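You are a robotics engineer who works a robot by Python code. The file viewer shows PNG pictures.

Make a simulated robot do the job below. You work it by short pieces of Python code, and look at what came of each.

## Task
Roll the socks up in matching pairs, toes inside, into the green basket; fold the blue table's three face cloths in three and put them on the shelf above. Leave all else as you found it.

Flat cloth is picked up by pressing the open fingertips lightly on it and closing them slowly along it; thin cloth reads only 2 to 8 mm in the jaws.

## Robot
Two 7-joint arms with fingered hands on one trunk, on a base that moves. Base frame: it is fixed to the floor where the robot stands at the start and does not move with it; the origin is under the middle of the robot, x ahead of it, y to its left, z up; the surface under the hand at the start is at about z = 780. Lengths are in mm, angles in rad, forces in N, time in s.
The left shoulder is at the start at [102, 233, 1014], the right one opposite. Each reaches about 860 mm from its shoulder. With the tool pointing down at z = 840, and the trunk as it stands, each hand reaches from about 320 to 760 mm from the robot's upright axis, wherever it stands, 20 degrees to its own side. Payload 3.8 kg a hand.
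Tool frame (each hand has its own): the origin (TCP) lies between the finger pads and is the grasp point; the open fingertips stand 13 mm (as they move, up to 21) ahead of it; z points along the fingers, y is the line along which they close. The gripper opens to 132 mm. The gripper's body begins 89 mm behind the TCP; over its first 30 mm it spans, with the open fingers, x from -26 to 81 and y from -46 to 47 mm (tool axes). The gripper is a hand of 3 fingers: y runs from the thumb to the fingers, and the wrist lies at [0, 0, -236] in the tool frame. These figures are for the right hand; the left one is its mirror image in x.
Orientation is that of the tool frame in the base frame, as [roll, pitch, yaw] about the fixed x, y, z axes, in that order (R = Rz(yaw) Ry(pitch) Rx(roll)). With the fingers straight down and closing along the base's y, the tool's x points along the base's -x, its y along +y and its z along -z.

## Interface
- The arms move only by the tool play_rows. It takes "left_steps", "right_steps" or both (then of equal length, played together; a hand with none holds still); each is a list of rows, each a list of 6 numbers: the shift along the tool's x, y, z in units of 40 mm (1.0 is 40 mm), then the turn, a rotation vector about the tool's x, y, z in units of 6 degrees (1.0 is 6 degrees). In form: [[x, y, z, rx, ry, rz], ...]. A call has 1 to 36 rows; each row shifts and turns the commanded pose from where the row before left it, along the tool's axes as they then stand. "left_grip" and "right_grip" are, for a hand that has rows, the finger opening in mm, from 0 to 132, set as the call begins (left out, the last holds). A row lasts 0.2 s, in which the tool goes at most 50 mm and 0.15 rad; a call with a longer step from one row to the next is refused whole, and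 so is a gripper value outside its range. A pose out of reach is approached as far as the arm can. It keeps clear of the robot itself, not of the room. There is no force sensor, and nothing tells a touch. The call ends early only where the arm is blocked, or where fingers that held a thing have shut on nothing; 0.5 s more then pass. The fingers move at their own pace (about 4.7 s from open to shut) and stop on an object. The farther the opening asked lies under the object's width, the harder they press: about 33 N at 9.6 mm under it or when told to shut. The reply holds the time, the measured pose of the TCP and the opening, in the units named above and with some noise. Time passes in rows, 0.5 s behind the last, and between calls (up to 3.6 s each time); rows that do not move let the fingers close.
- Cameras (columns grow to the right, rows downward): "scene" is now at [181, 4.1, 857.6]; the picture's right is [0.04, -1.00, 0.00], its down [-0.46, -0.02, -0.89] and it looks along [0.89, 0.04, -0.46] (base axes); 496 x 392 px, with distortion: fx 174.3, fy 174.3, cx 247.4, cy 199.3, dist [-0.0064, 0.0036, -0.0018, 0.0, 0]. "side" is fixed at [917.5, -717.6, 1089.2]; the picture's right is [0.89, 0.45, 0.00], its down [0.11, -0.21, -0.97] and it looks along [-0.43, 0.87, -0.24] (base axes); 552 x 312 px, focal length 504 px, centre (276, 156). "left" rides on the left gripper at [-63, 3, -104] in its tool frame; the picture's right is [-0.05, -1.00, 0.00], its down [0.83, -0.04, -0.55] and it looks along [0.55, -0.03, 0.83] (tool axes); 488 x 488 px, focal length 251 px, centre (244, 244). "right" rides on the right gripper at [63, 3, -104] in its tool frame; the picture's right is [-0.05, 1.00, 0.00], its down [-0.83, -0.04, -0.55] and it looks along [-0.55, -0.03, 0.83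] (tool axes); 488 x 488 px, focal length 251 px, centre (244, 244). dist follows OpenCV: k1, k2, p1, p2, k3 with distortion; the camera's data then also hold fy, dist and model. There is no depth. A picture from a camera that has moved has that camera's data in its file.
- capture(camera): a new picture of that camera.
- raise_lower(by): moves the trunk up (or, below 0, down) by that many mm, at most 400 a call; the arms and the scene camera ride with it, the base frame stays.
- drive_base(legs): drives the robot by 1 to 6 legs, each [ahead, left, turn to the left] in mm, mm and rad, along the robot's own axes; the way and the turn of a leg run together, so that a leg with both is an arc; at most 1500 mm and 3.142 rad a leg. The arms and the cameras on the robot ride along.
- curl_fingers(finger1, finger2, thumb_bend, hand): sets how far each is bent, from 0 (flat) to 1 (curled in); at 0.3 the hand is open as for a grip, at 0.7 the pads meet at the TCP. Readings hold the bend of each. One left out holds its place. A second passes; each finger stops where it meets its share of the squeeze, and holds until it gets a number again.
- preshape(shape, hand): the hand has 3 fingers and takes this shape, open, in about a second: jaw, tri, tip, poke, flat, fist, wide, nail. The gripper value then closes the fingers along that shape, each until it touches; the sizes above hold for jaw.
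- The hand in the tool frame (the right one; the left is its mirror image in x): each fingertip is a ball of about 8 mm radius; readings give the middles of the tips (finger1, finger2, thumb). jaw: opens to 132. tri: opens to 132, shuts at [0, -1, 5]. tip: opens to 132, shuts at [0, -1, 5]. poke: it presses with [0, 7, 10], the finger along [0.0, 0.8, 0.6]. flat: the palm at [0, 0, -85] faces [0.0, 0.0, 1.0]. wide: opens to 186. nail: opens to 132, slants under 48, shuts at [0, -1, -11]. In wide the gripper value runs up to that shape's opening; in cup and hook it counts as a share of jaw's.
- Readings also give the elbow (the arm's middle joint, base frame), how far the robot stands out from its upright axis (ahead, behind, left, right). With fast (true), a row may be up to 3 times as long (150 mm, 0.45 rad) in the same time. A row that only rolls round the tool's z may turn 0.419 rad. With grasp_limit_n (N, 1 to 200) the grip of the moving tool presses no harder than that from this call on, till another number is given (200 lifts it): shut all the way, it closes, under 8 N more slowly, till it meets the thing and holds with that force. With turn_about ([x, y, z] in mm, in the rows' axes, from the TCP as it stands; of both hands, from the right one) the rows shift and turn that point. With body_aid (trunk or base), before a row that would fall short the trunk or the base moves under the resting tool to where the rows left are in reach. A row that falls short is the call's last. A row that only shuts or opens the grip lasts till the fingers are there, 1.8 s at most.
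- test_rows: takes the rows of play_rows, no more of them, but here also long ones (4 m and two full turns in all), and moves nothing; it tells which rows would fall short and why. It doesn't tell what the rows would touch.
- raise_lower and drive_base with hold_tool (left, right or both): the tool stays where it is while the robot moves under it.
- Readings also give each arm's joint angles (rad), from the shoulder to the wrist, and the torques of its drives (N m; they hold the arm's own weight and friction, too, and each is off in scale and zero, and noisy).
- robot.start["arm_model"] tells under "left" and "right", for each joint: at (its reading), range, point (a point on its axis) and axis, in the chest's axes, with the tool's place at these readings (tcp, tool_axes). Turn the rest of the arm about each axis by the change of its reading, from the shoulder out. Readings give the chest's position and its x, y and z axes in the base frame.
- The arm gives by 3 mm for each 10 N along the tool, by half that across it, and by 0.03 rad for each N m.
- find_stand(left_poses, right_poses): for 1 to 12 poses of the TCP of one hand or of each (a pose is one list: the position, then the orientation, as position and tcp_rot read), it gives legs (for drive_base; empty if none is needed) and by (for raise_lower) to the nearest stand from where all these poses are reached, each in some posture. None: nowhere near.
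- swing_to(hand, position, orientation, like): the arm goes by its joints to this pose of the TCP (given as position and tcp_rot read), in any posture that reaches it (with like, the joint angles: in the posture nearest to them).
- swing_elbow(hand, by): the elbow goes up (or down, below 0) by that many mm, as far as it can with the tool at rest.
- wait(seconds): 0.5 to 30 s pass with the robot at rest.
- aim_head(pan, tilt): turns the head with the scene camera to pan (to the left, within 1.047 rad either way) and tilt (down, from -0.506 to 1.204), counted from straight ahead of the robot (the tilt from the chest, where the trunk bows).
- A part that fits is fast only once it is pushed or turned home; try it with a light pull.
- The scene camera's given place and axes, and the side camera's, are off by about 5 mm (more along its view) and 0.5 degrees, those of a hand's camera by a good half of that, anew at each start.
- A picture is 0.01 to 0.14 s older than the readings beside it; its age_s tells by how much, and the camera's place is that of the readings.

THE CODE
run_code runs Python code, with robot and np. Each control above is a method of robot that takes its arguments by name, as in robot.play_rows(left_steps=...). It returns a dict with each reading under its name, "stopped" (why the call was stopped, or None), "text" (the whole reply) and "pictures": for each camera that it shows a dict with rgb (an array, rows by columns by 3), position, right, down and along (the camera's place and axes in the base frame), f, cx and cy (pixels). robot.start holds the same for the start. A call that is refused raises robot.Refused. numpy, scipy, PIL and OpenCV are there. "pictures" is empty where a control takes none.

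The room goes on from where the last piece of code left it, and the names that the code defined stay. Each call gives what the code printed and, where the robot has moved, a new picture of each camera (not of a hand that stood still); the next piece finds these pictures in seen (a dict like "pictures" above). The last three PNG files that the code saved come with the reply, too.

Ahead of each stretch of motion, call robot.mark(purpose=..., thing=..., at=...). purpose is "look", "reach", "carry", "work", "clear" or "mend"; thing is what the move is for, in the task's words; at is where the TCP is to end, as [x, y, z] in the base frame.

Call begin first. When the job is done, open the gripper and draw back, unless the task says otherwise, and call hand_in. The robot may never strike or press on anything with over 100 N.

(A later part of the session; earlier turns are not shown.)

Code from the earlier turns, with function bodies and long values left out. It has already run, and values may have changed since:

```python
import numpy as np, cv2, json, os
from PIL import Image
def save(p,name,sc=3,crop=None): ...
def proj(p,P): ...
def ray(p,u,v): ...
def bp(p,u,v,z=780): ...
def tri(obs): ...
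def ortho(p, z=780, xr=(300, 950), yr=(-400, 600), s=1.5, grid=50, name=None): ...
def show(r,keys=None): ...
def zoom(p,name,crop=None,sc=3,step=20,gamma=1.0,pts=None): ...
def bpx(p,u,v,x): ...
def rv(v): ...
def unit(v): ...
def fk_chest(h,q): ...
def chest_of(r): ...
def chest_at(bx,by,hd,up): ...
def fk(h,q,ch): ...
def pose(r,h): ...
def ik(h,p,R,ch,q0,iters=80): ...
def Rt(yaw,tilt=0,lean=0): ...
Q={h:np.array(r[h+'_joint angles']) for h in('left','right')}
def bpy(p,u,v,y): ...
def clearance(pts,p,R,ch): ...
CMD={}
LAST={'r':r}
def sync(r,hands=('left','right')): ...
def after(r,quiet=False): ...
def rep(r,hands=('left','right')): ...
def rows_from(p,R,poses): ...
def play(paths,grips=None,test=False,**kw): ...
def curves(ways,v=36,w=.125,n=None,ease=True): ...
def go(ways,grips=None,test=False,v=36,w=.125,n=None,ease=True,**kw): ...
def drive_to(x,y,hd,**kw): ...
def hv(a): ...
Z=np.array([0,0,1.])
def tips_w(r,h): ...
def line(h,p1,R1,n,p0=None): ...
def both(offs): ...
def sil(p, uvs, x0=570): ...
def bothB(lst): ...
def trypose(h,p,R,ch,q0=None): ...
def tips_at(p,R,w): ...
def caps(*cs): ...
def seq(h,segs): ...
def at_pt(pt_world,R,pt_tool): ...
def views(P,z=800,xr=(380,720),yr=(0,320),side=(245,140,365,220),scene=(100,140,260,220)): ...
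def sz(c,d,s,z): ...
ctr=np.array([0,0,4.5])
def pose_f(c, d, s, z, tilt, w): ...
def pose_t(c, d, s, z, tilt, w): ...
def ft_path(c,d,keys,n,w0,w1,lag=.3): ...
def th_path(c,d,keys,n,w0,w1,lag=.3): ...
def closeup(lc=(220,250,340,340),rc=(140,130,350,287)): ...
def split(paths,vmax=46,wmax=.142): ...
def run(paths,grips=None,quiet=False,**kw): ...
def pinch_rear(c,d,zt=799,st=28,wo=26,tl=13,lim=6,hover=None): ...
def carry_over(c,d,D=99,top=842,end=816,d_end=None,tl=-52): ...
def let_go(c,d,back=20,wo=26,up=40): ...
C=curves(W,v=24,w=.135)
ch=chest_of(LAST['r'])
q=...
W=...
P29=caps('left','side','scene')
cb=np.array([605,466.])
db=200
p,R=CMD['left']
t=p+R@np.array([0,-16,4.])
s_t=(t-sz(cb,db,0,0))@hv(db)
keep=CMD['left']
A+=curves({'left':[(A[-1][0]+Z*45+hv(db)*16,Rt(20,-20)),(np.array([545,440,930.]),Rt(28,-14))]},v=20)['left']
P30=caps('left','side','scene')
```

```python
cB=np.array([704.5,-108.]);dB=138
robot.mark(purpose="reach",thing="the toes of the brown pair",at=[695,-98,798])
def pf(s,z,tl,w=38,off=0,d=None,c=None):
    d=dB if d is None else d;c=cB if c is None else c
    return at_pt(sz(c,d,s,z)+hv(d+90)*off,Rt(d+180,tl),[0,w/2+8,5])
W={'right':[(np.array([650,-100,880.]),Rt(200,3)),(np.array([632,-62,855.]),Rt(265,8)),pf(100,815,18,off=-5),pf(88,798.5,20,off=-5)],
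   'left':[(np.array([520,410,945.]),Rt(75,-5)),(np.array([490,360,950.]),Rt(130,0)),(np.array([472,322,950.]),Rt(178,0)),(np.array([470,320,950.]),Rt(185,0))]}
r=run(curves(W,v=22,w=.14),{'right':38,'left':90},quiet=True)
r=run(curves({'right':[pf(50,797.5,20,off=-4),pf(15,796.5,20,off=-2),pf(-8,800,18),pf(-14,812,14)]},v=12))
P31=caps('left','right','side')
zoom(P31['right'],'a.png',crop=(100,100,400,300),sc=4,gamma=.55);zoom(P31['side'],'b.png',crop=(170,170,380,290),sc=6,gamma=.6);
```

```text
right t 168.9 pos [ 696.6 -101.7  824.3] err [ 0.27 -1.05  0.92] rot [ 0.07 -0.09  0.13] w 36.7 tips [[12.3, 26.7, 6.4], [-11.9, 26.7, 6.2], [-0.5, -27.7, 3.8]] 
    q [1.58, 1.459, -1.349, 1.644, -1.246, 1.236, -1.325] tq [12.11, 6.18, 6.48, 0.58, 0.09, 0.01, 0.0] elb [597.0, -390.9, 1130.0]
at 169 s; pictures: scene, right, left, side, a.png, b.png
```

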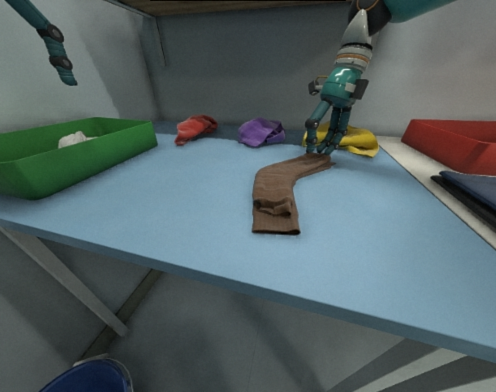

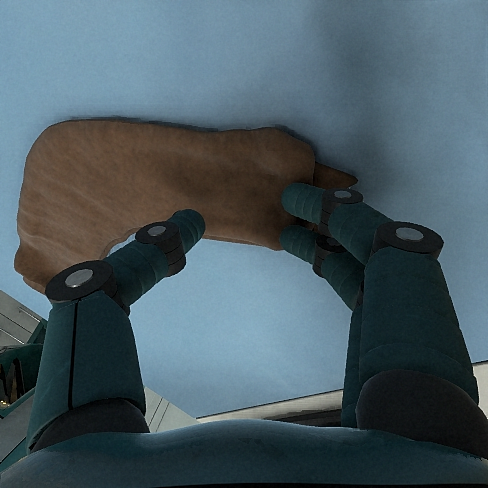

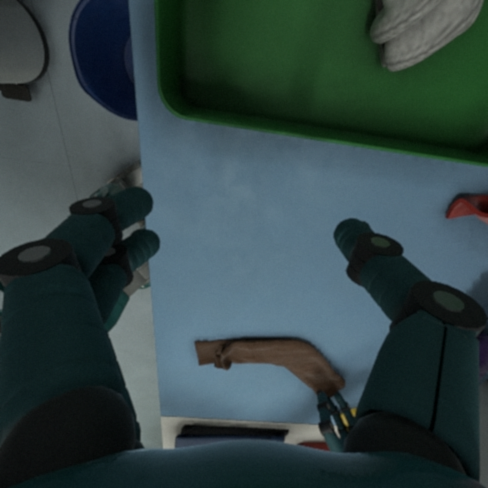

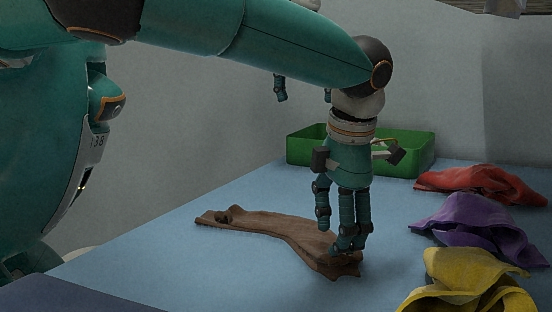

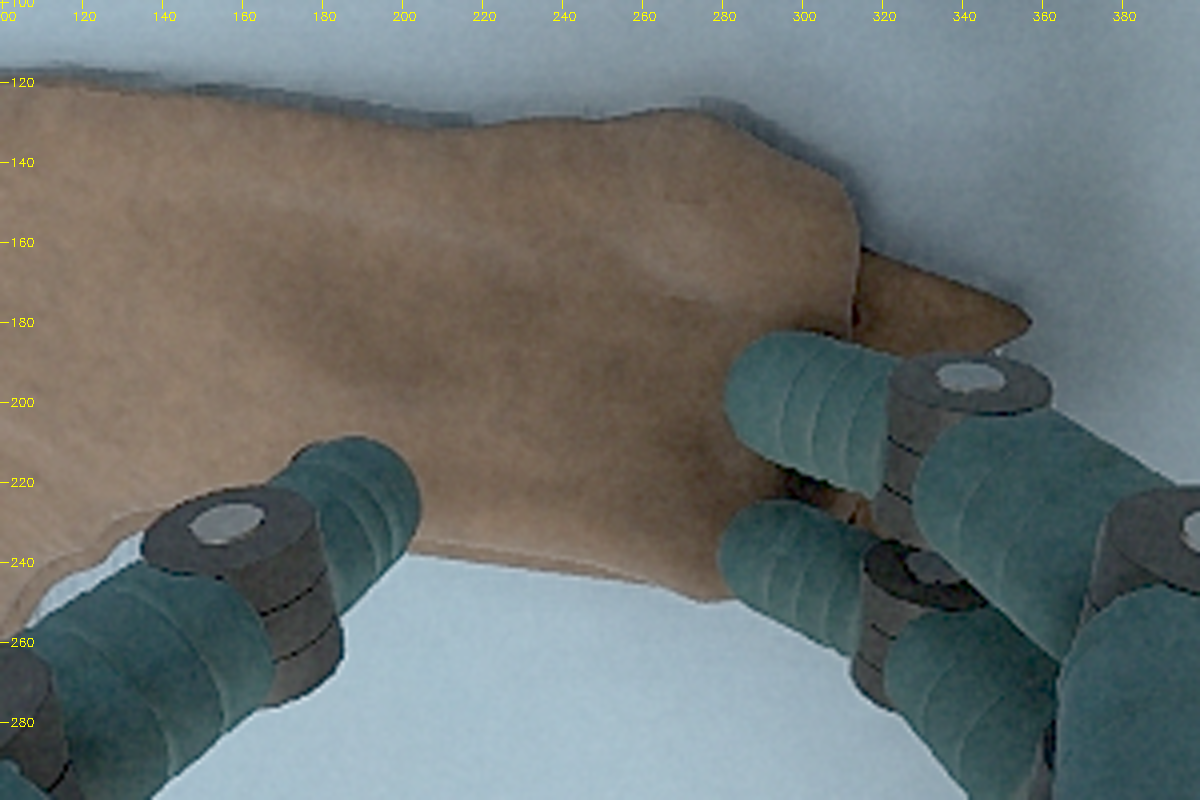

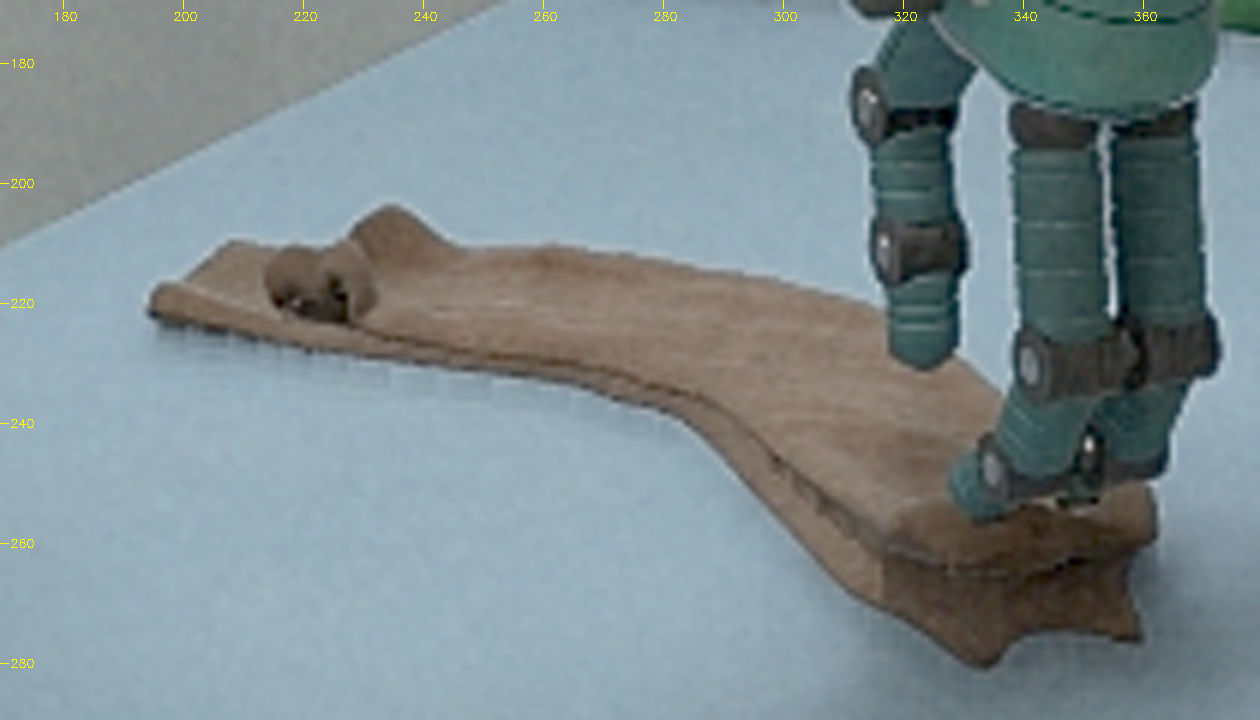

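```python
P=P31;P.update(caps('scene'))
print('horn L',bp(P['right'],357,180,781),bp(P['side'],359.5,276,781),'horn R',bp(P['side'],333.5,280,781))
print('top fold L',tri([(P['right'],311,147),(P['side'],361.5,255)]))
a=ortho(P['right'],z=787,xr=(560,780),yr=(-200,40),s=3.5,grid=20);b=ortho(P['side'],z=784,xr=(380,780),yr=(-200,60),s=1.925,grid=20)
h=min(len(a),len(b));Image.fromarray(np.hstack([a[:h],b[:h]])).save('a.png')
ortho(P['left'],z=785,xr=(380,780),yr=(-200,100),s=2.5,grid=20,name='b.png');
```

```text
horn L [ 745.46 -127.46  781.  ] [ 744.91 -128.1   781.  ] horn R [ 718.29 -153.77  781.  ]
top fold L (array([738.39, -95.26, 795.39]), [1.5163301127700137, 1.5163301127698219])
at 169 s; pictures: a.png, b.png
```

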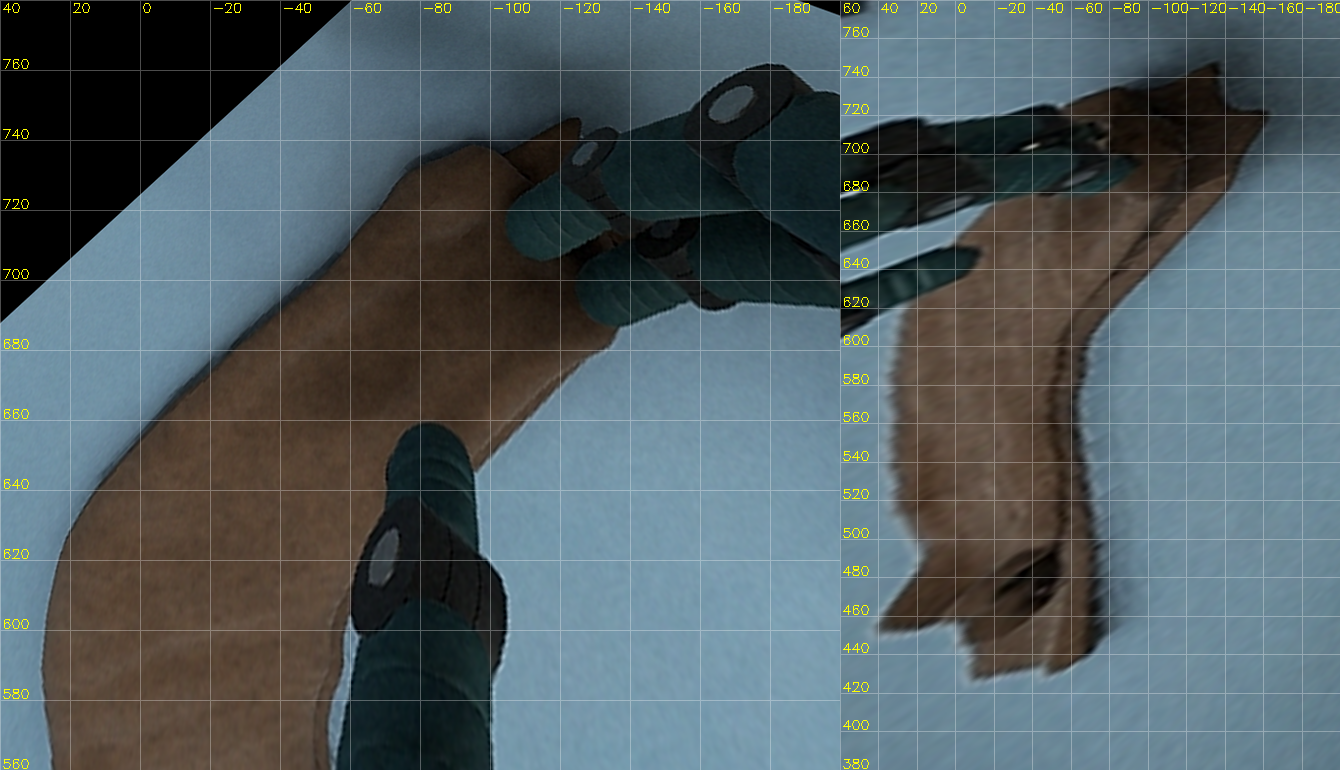

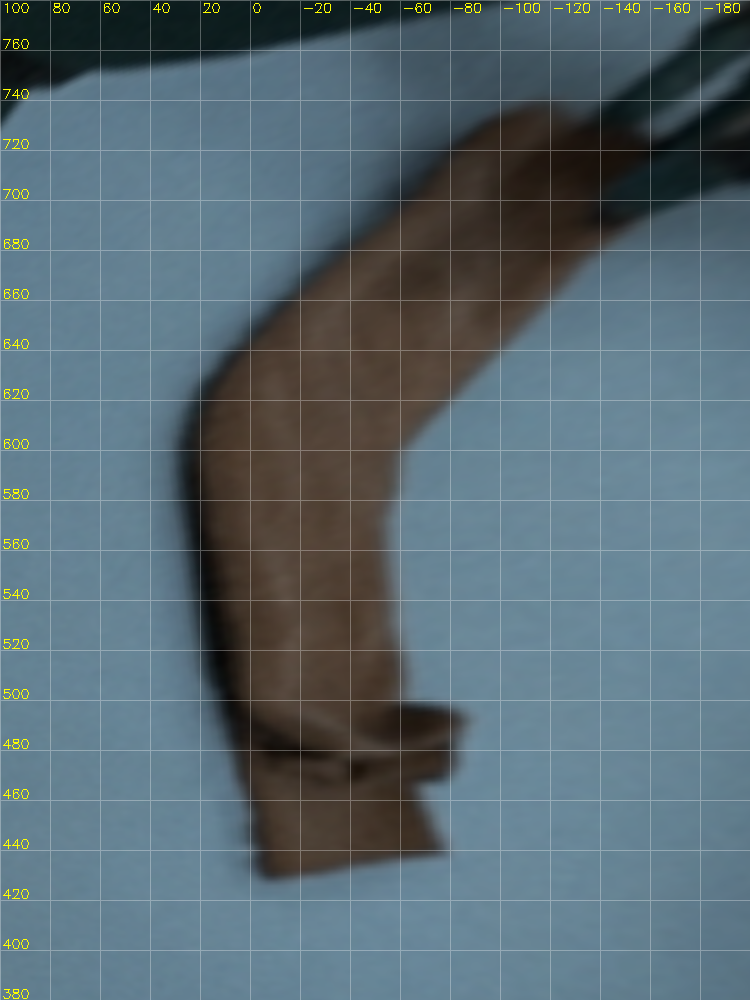

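```python
cB=np.array([731.5,-140.]);dB=135
def pf(s,z,tl,w=38,off=0,d=None,c=None):
    d=dB if d is None else d;c=cB if c is None else c
    return at_pt(sz(c,d,s,z)+hv(d+90)*off,Rt(d+180,tl),[0,w/2+8,5])
r=run(curves({'right':[pf(0,816,10,46),pf(-12,806,6,46),pf(-11,788,4,46)]},v=10),{'right':46})
A=th_path(cB,dB,[(0,52,792.5,4),(.6,52,792.5,6),(1,52,793.5,6)],10,46,0)
r=run({'right':A},{'right':0},grasp_limit_n=7)
P32=caps('right','side')
a=zoom(P32['right'],None,crop=(130,120,340,300),sc=4,gamma=.55);b=zoom(P32['side'],None,crop=(280,200,380,290),sc=8,gamma=.6);Image.fromarray(np.hstack([a,b])).save('a.png')
```

```text
right t 171.0 pos [ 718.  -127.2  798.1] err [ 0.34 -1.04  2.95] rot [-0.07  0.14  0.3 ] w 45.1 tips [[11.6, 29.6, 5.0], [-12.3, 30.1, 4.8], [-0.6, -31.8, 3.8]] 
    q [1.569, 1.45, -1.393, 1.674, -1.449, 1.222, -1.182] tq [10.5, 5.48, 5.34, 0.93, -0.14, -0.24, -0.04] elb [596.9, -391.2, 1125.9]
right t 173.5 pos [ 700.8 -110.1  798.5] err [-0.56 -0.24  1.96] rot [-0.01 -0.14  0.33] w 0.0 tips [[11.8, 9.3, 5.8], [-12.0, 8.9, 6.6], [0.0, -8.0, 5.2]] 
    q [1.585, 1.431, -1.408, 1.7, -1.422, 1.204, -1.145] tq [9.88, 5.81, 5.17, 0.43, -0.24, 0.09, -0.01] elb [599.2, -384.9, 1127.0]
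at 174 s; pictures: scene, right, side, a.png
```

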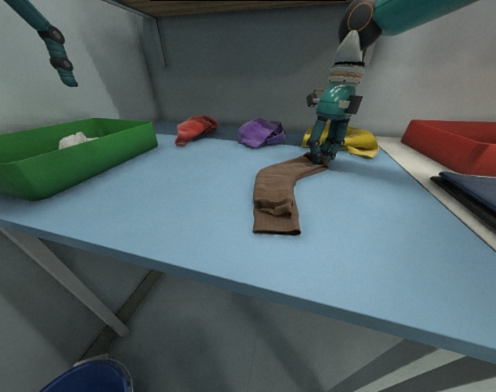

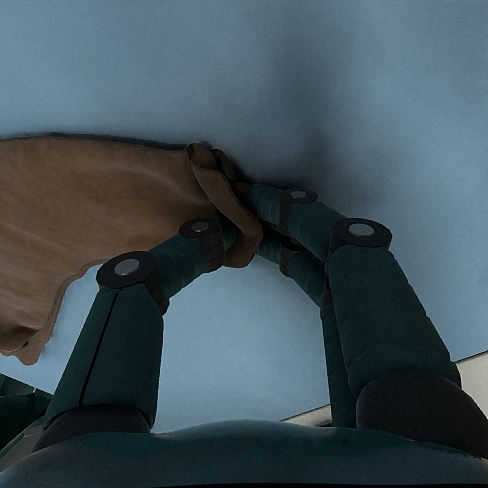

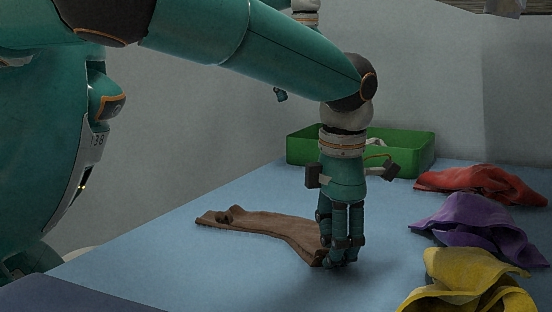

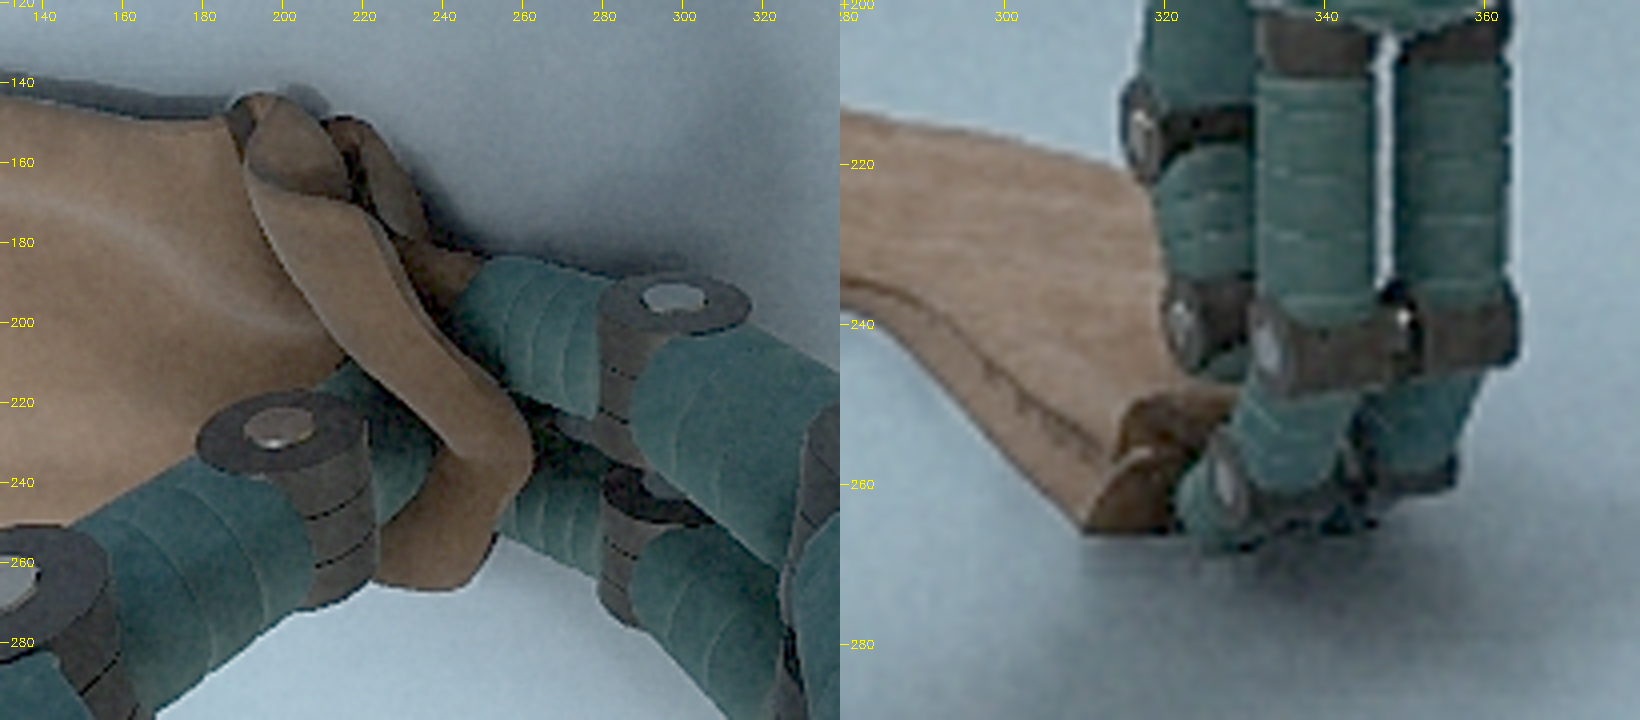

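```python
robot.mark(purpose="work",thing="the brown pair, rolling from the toes",at=[float(v) for v in sz(cB,dB,98,807)])
def cp(s,z,tl,d=None,c=None,yaw=None):
    d=dB if d is None else d;c=cB if c is None else c
    return at_pt(sz(c,d,s,z),Rt((d+180) if yaw is None else yaw,tl),ctr)
r=run(curves({'right':[cp(46,810,-4),cp(58,823,-20),cp(74,824,-36),cp(89,814,-47),cp(99,806,-52)]},v=8,w=.11))
P33=caps('right','side')
a=zoom(P33['right'],None,crop=(130,120,340,300),sc=4,gamma=.55);b=zoom(P33['side'],None,crop=(260,190,360,280),sc=8,gamma=.6);Image.fromarray(np.hstack([a,b])).save('a.png')
```

```text
right t 176.6 pos [658.6 -67.8 809.9] err [-0.39 -0.31  1.13] rot [ 0.23 -0.06  0.05] w 0.0 tips [[12.4, 8.6, 6.5], [-11.6, 10.0, 5.6], [0.2, -4.6, 5.2]] 
    q [1.948, 0.794, -1.909, 1.782, -1.888, 1.829, -0.293] tq [14.8, 3.53, 5.28, 0.25, -0.2, 0.75, -0.05] elb [603.9, -169.0, 1127.0]
at 177 s; pictures: scene, right, side, a.png
```

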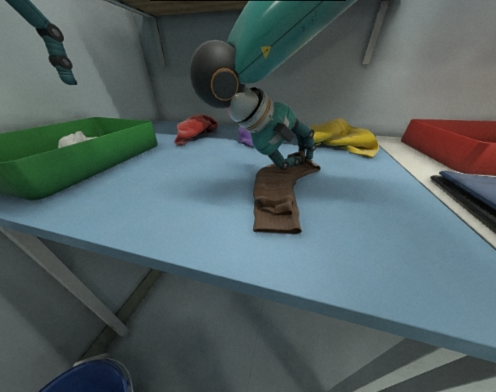

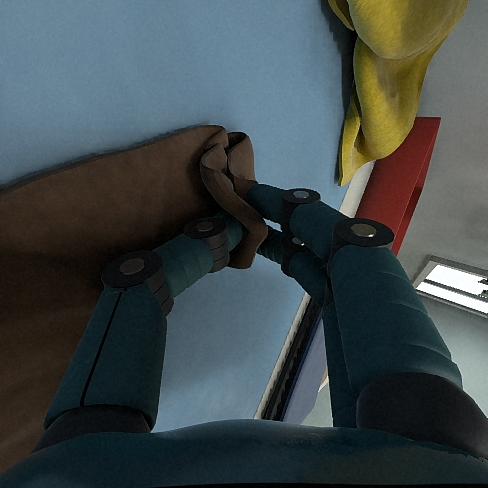

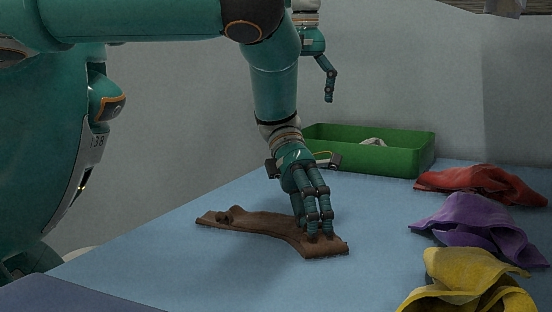

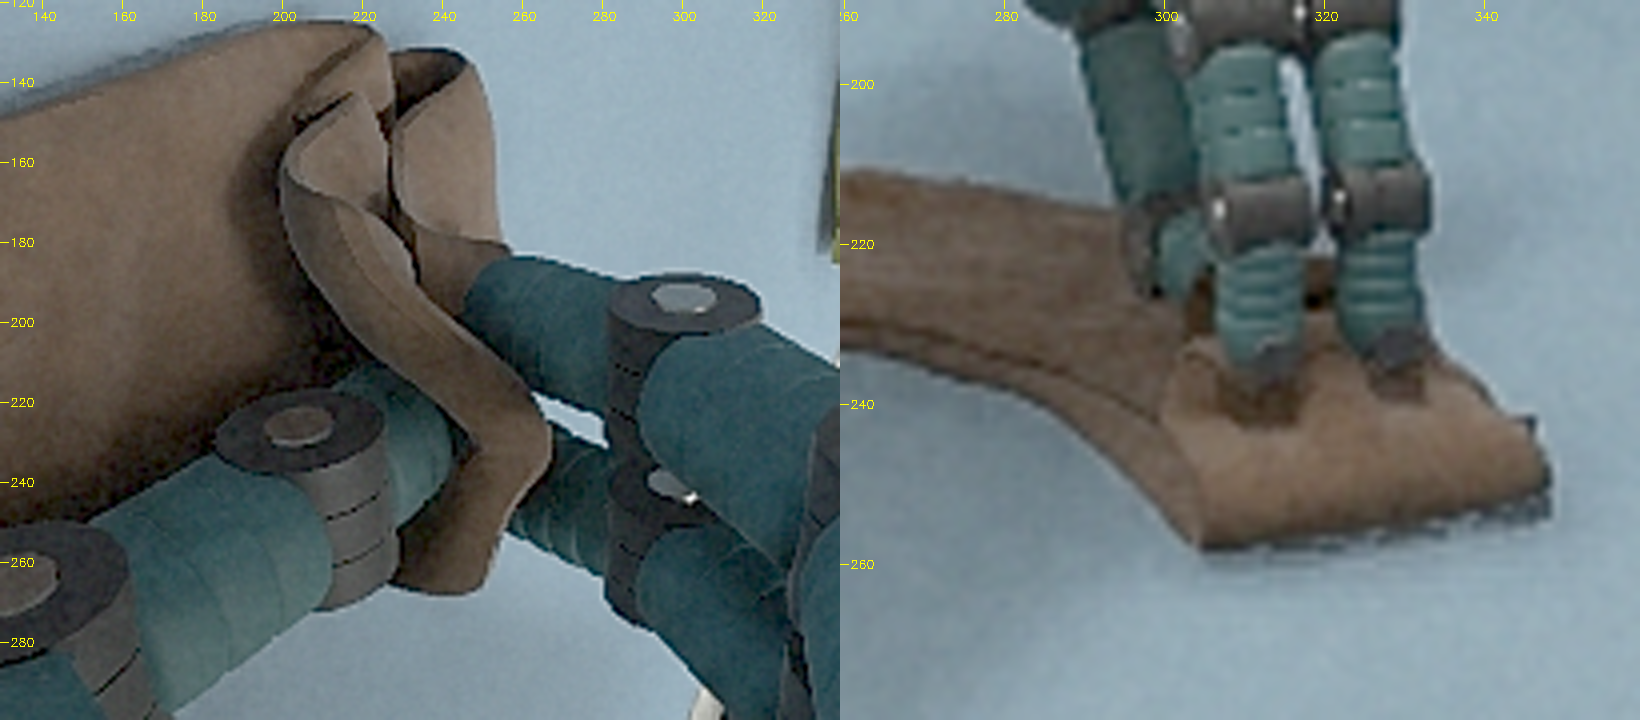

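```python
def let_go(c,d,back=20,wo=26,up=40,h='right'):
    p,R=CMD[h];t=p+R@np.array([0,-9,4.]);s_t=(t-sz(c,d,0,0))@hv(d);zz=t[2]
    cc=(t-hv(d)*s_t)[:2];tl=np.degrees(np.arcsin(-R[2,1]));dd=(np.degrees(np.arctan2(R[1,1],R[0,1]))+180)%360
    A=th_path(cc,d,[(0,s_t,zz,tl,dd),(.3,s_t+4,zz+2,tl+3,dd),(.55,s_t+16,zz+10,tl+16,dd),(.8,s_t+6,zz+up-6,-14,dd),(1,s_t-back,zz+up,4,dd)],12,0,wo)
    return run({h:A},{h:wo})
r=let_go(cB,dB,back=5,up=38)
def look_roll(xr,yr,z=795,side=(230,190,370,285),rc=(100,100,360,300)):
    P=caps('left','right','side','scene')
    a=ortho(P['right'],z=z,xr=xr,yr=yr,s=800/(xr[1]-xr[0]),grid=20);a=(255*(a/255.)**.6).astype(np.uint8)
    b=zoom(P['right'],None,crop=rc,sc=4,gamma=.55);h=min(len(a),len(b))
    Image.fromarray(np.hstack([a[:h],b[:h]])).save('a.png')
    zoom(P['side'],'b.png',crop=side,sc=8,gamma=.6);return P
P34=look_roll((540,760),(-160,60))
```

```text
right t 179.4 pos [676.8 -85.7 840.6] err [ 0.25 -0.65  0.93] rot [0.1  0.12 0.07] w 26.7 tips [[11.7, 21.3, 5.3], [-11.9, 20.9, 4.5], [0.4, -22.7, 4.1]] 
    q [1.862, 1.435, -1.625, 1.808, -1.379, 1.208, -1.018] tq [12.01, 3.37, 6.73, -0.35, -0.1, 0.04, 0.02] elb [600.0, -368.9, 1167.0]
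at 179 s; pictures: scene, right, side, a.png, b.png
```

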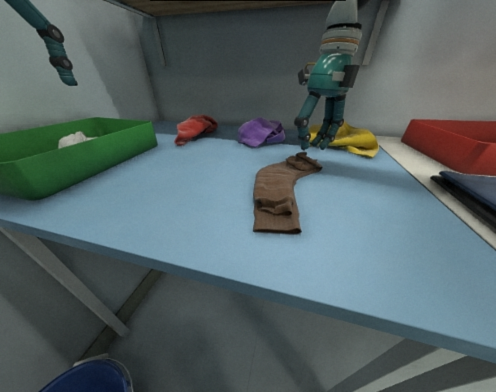

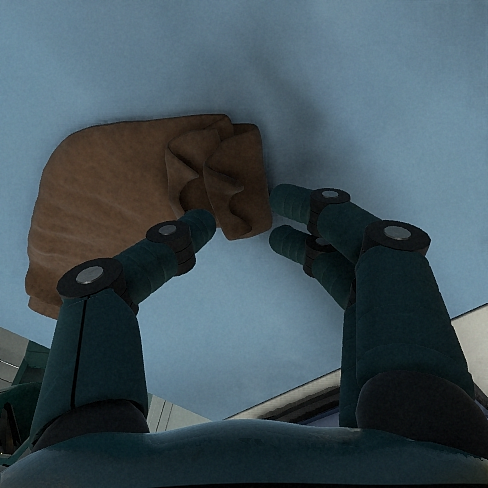

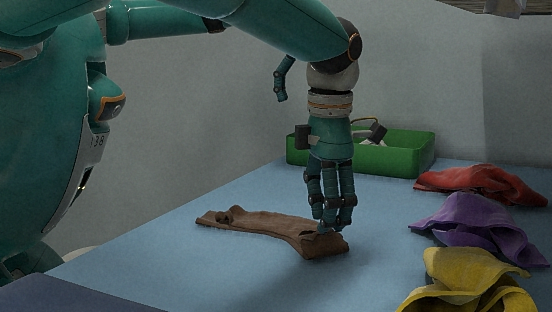

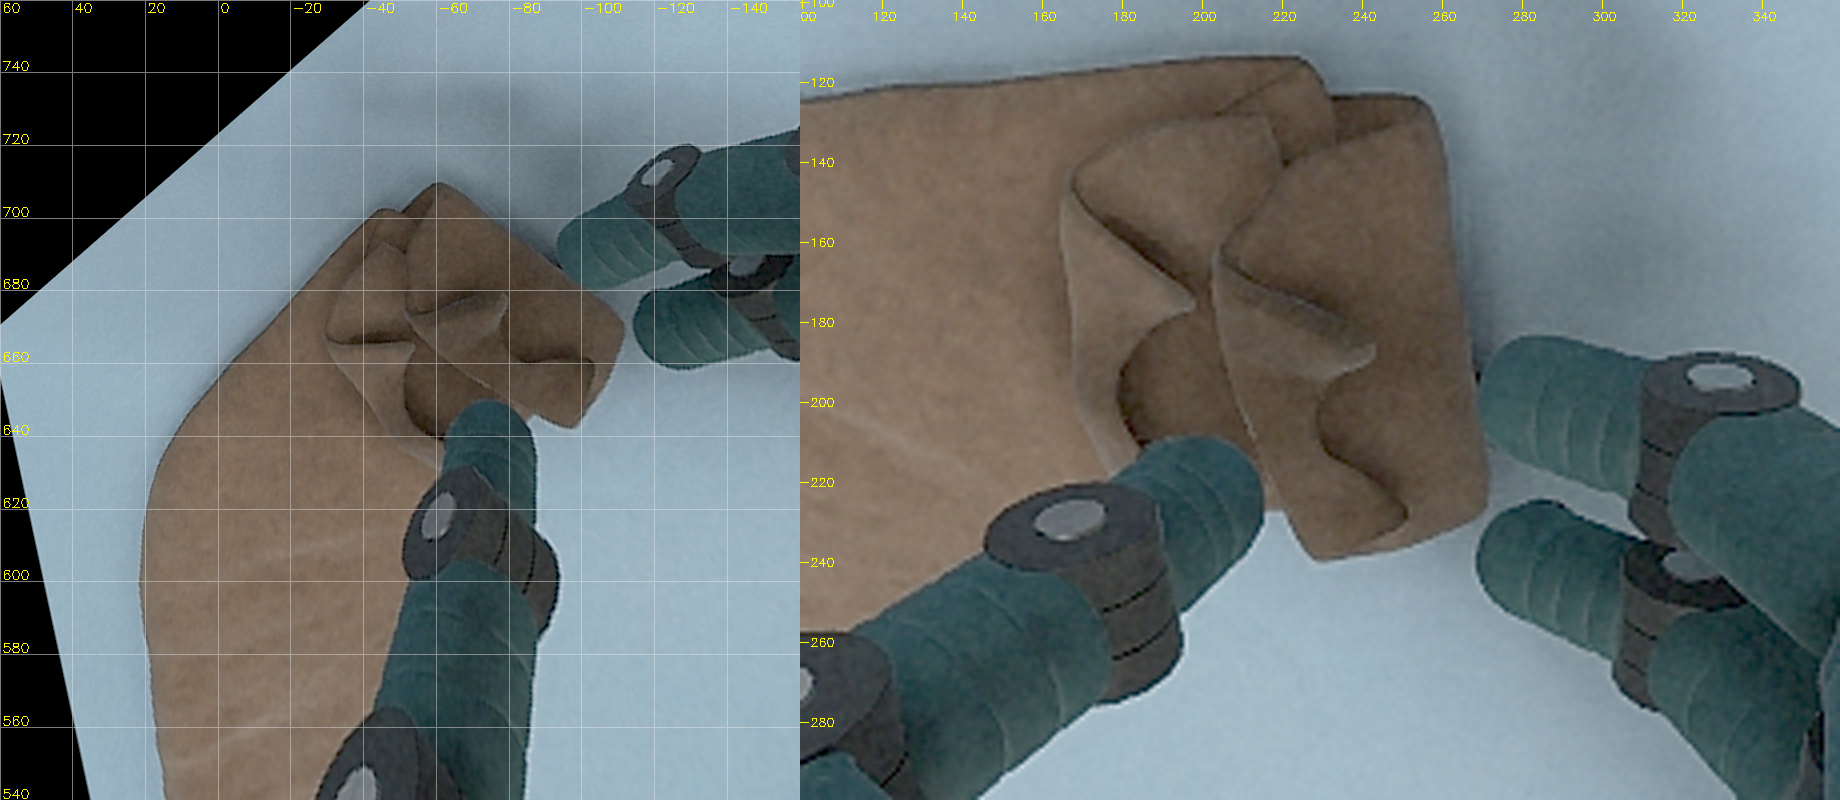

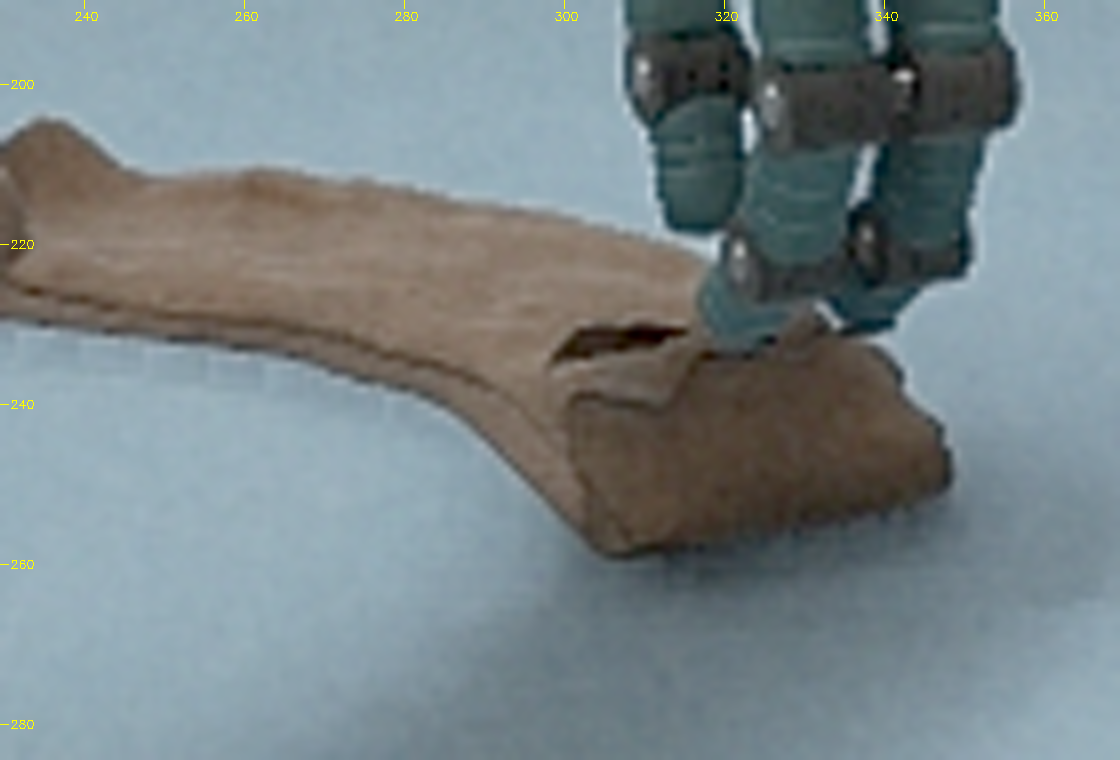

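```python
def stroke(c,d0,target,d1,zt,st=27,wo=26,tl=10,top=835,end=810,lim=6,tle=-50,up=45,back=12):
    c=np.array(c,float)
    r=pinch_rear(c,d0,zt=zt,st=st,wo=wo,tl=tl,lim=lim)
    p,R=CMD['right'];a=p+R@ctr;b=np.array([target[0],target[1],0.]);a0=a.copy();a0[2]=0
    def wp(f,z,t,g): return at_pt(a0+(b-a0)*f+Z*z,Rt(d0+180+(d1-d0)*g,t),ctr)
    W=[wp(.05,a[2]+(top-a[2])*.42,-4,.1),wp(.2,top-7,-17,.3),wp(.44,top,-33,.5),wp(.64,top-6,tle+9,.7),wp(.84,end+8,tle+3,.9),wp(1,end,tle,1)]
    r=run(curves({'right':W},v=10,w=.11),quiet=True)
    print('laid, w',r['right_gripper_width'],'dz',round(r['right_position'][2]-CMD['right'][0][2],1))
    return let_go(b[:2],d1,back=back,up=up)
r=stroke((688,-86),137,(622,-23),146,zt=796,top=833,end=810)
P35=look_roll((520,740),(-130,90),side=(200,175,340,270))
```

```text
right t 182.7 pos [675.5 -74.4 801.7] err [ 0.48 -0.5   1.34] rot [0.33 0.02 0.25] w 0.0 tips [[11.5, 5.9, 6.6], [-12.4, 5.6, 7.2], [0.3, -12.1, 4.6]] 
    q [1.824, 1.365, -1.676, 1.766, -1.408, 1.124, -1.037] tq [11.47, 3.52, 5.51, 0.06, 0.02, -0.1, 0.0] elb [608.0, -351.1, 1153.1]
laid, w 0.0 dz 1.0
right t 189.4 pos [645.5 -39.1 852. ] err [ 0.24 -0.41  1.12] rot [0.39 0.01 0.08] w 26.7 tips [[11.7, 20.8, 5.1], [-12.3, 21.4, 5.2], [-0.1, -22.7, 4.1]] 
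    q [1.939, 1.319, -1.655, 1.82, -1.358, 1.223, -1.079] tq [13.41, 3.37, 6.03, 0.12, -0.09, 0.08, -0.03] elb [609.0, -330.1, 1175.0]
at 189 s; pictures: scene, right, side, a.png, b.png
```

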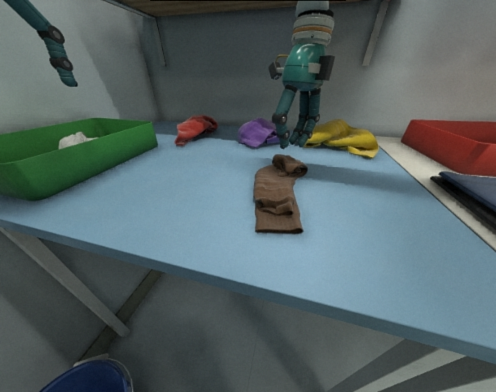

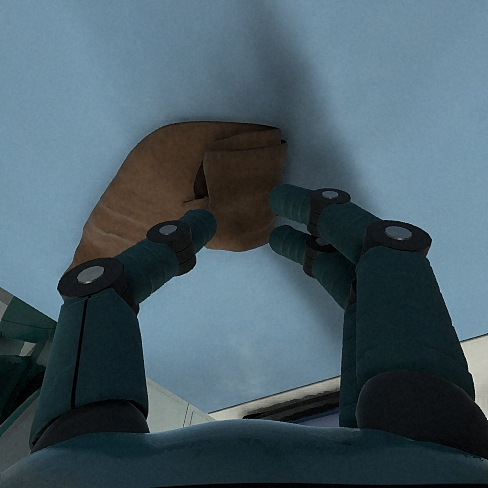

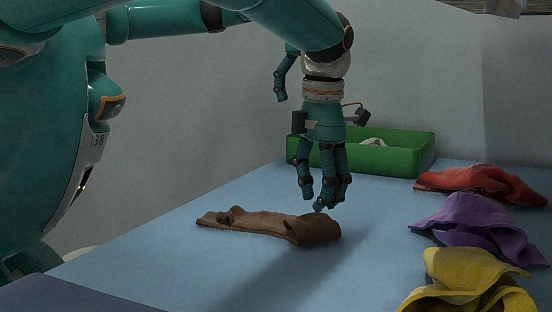

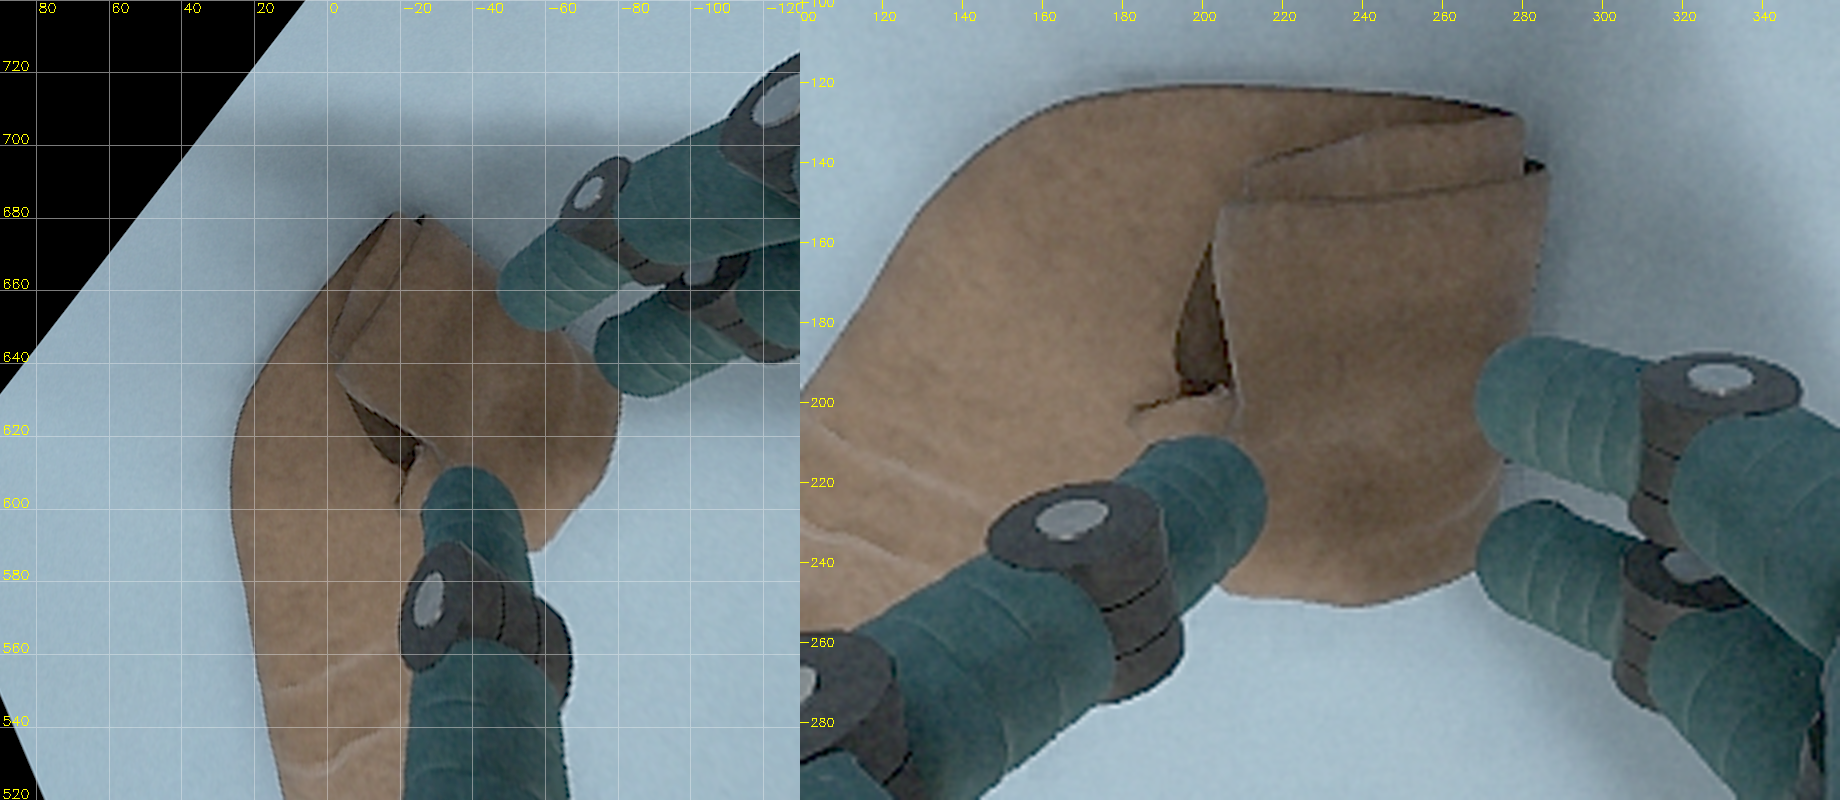

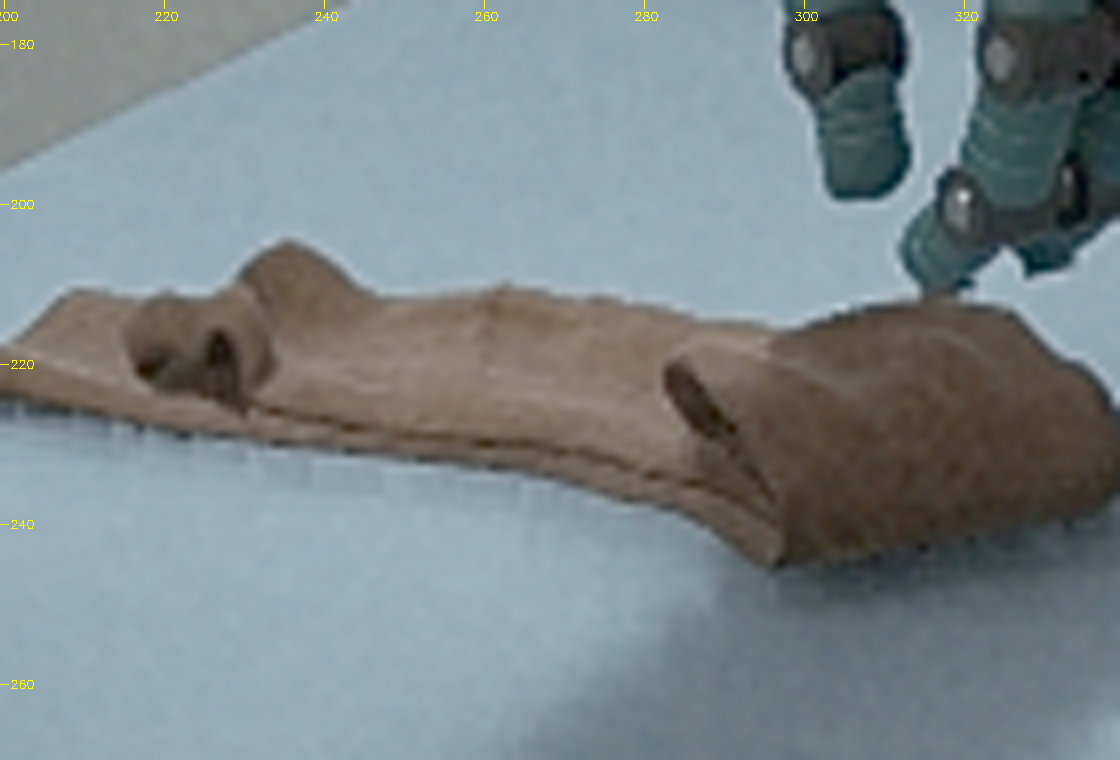

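```python
robot.mark(purpose="work",thing="the brown pair, rolling round the heel",at=[578,-17,812])
r=drive_to(15,-145,.608,hold_tool='both');rep(r)
P36=look_roll((520,740),(-130,90),side=(200,175,340,270))
```

```text
base [17.0, -146.2, 0.605]
left t 192.0 pos [469.9 320.2 950.6] err [0. 0. 0.] rot [0. 0. 0.] w 87.7 tips [[-12.1, 52.9, 5.7], [11.8, 52.0, 4.9], [0.0, -53.7, 3.7]] 
    q [1.95, 0.695, -1.159, 0.976, -1.6, 1.728, 0.185] tq [18.16, 4.02, 5.28, -0.06, -0.17, -0.12, -0.02] elb [175.0, 318.9, 1141.1]
right t 192.0 pos [645.5 -39.1 851.7] err [0. 0. 0.] rot [0. 0. 0.] w 26.7 tips [[11.7, 20.8, 5.1], [-12.3, 21.4, 5.2], [-0.1, -22.7, 4.1]] 
    q [1.923, 1.176, -1.646, 1.419, -1.274, 1.283, -1.342] tq [15.44, 3.71, 6.22, -0.17, -0.03, -0.03, -0.02] elb [535.1, -311.0, 1160.0]
at 192 s; pictures: scene, side, a.png, b.png
```

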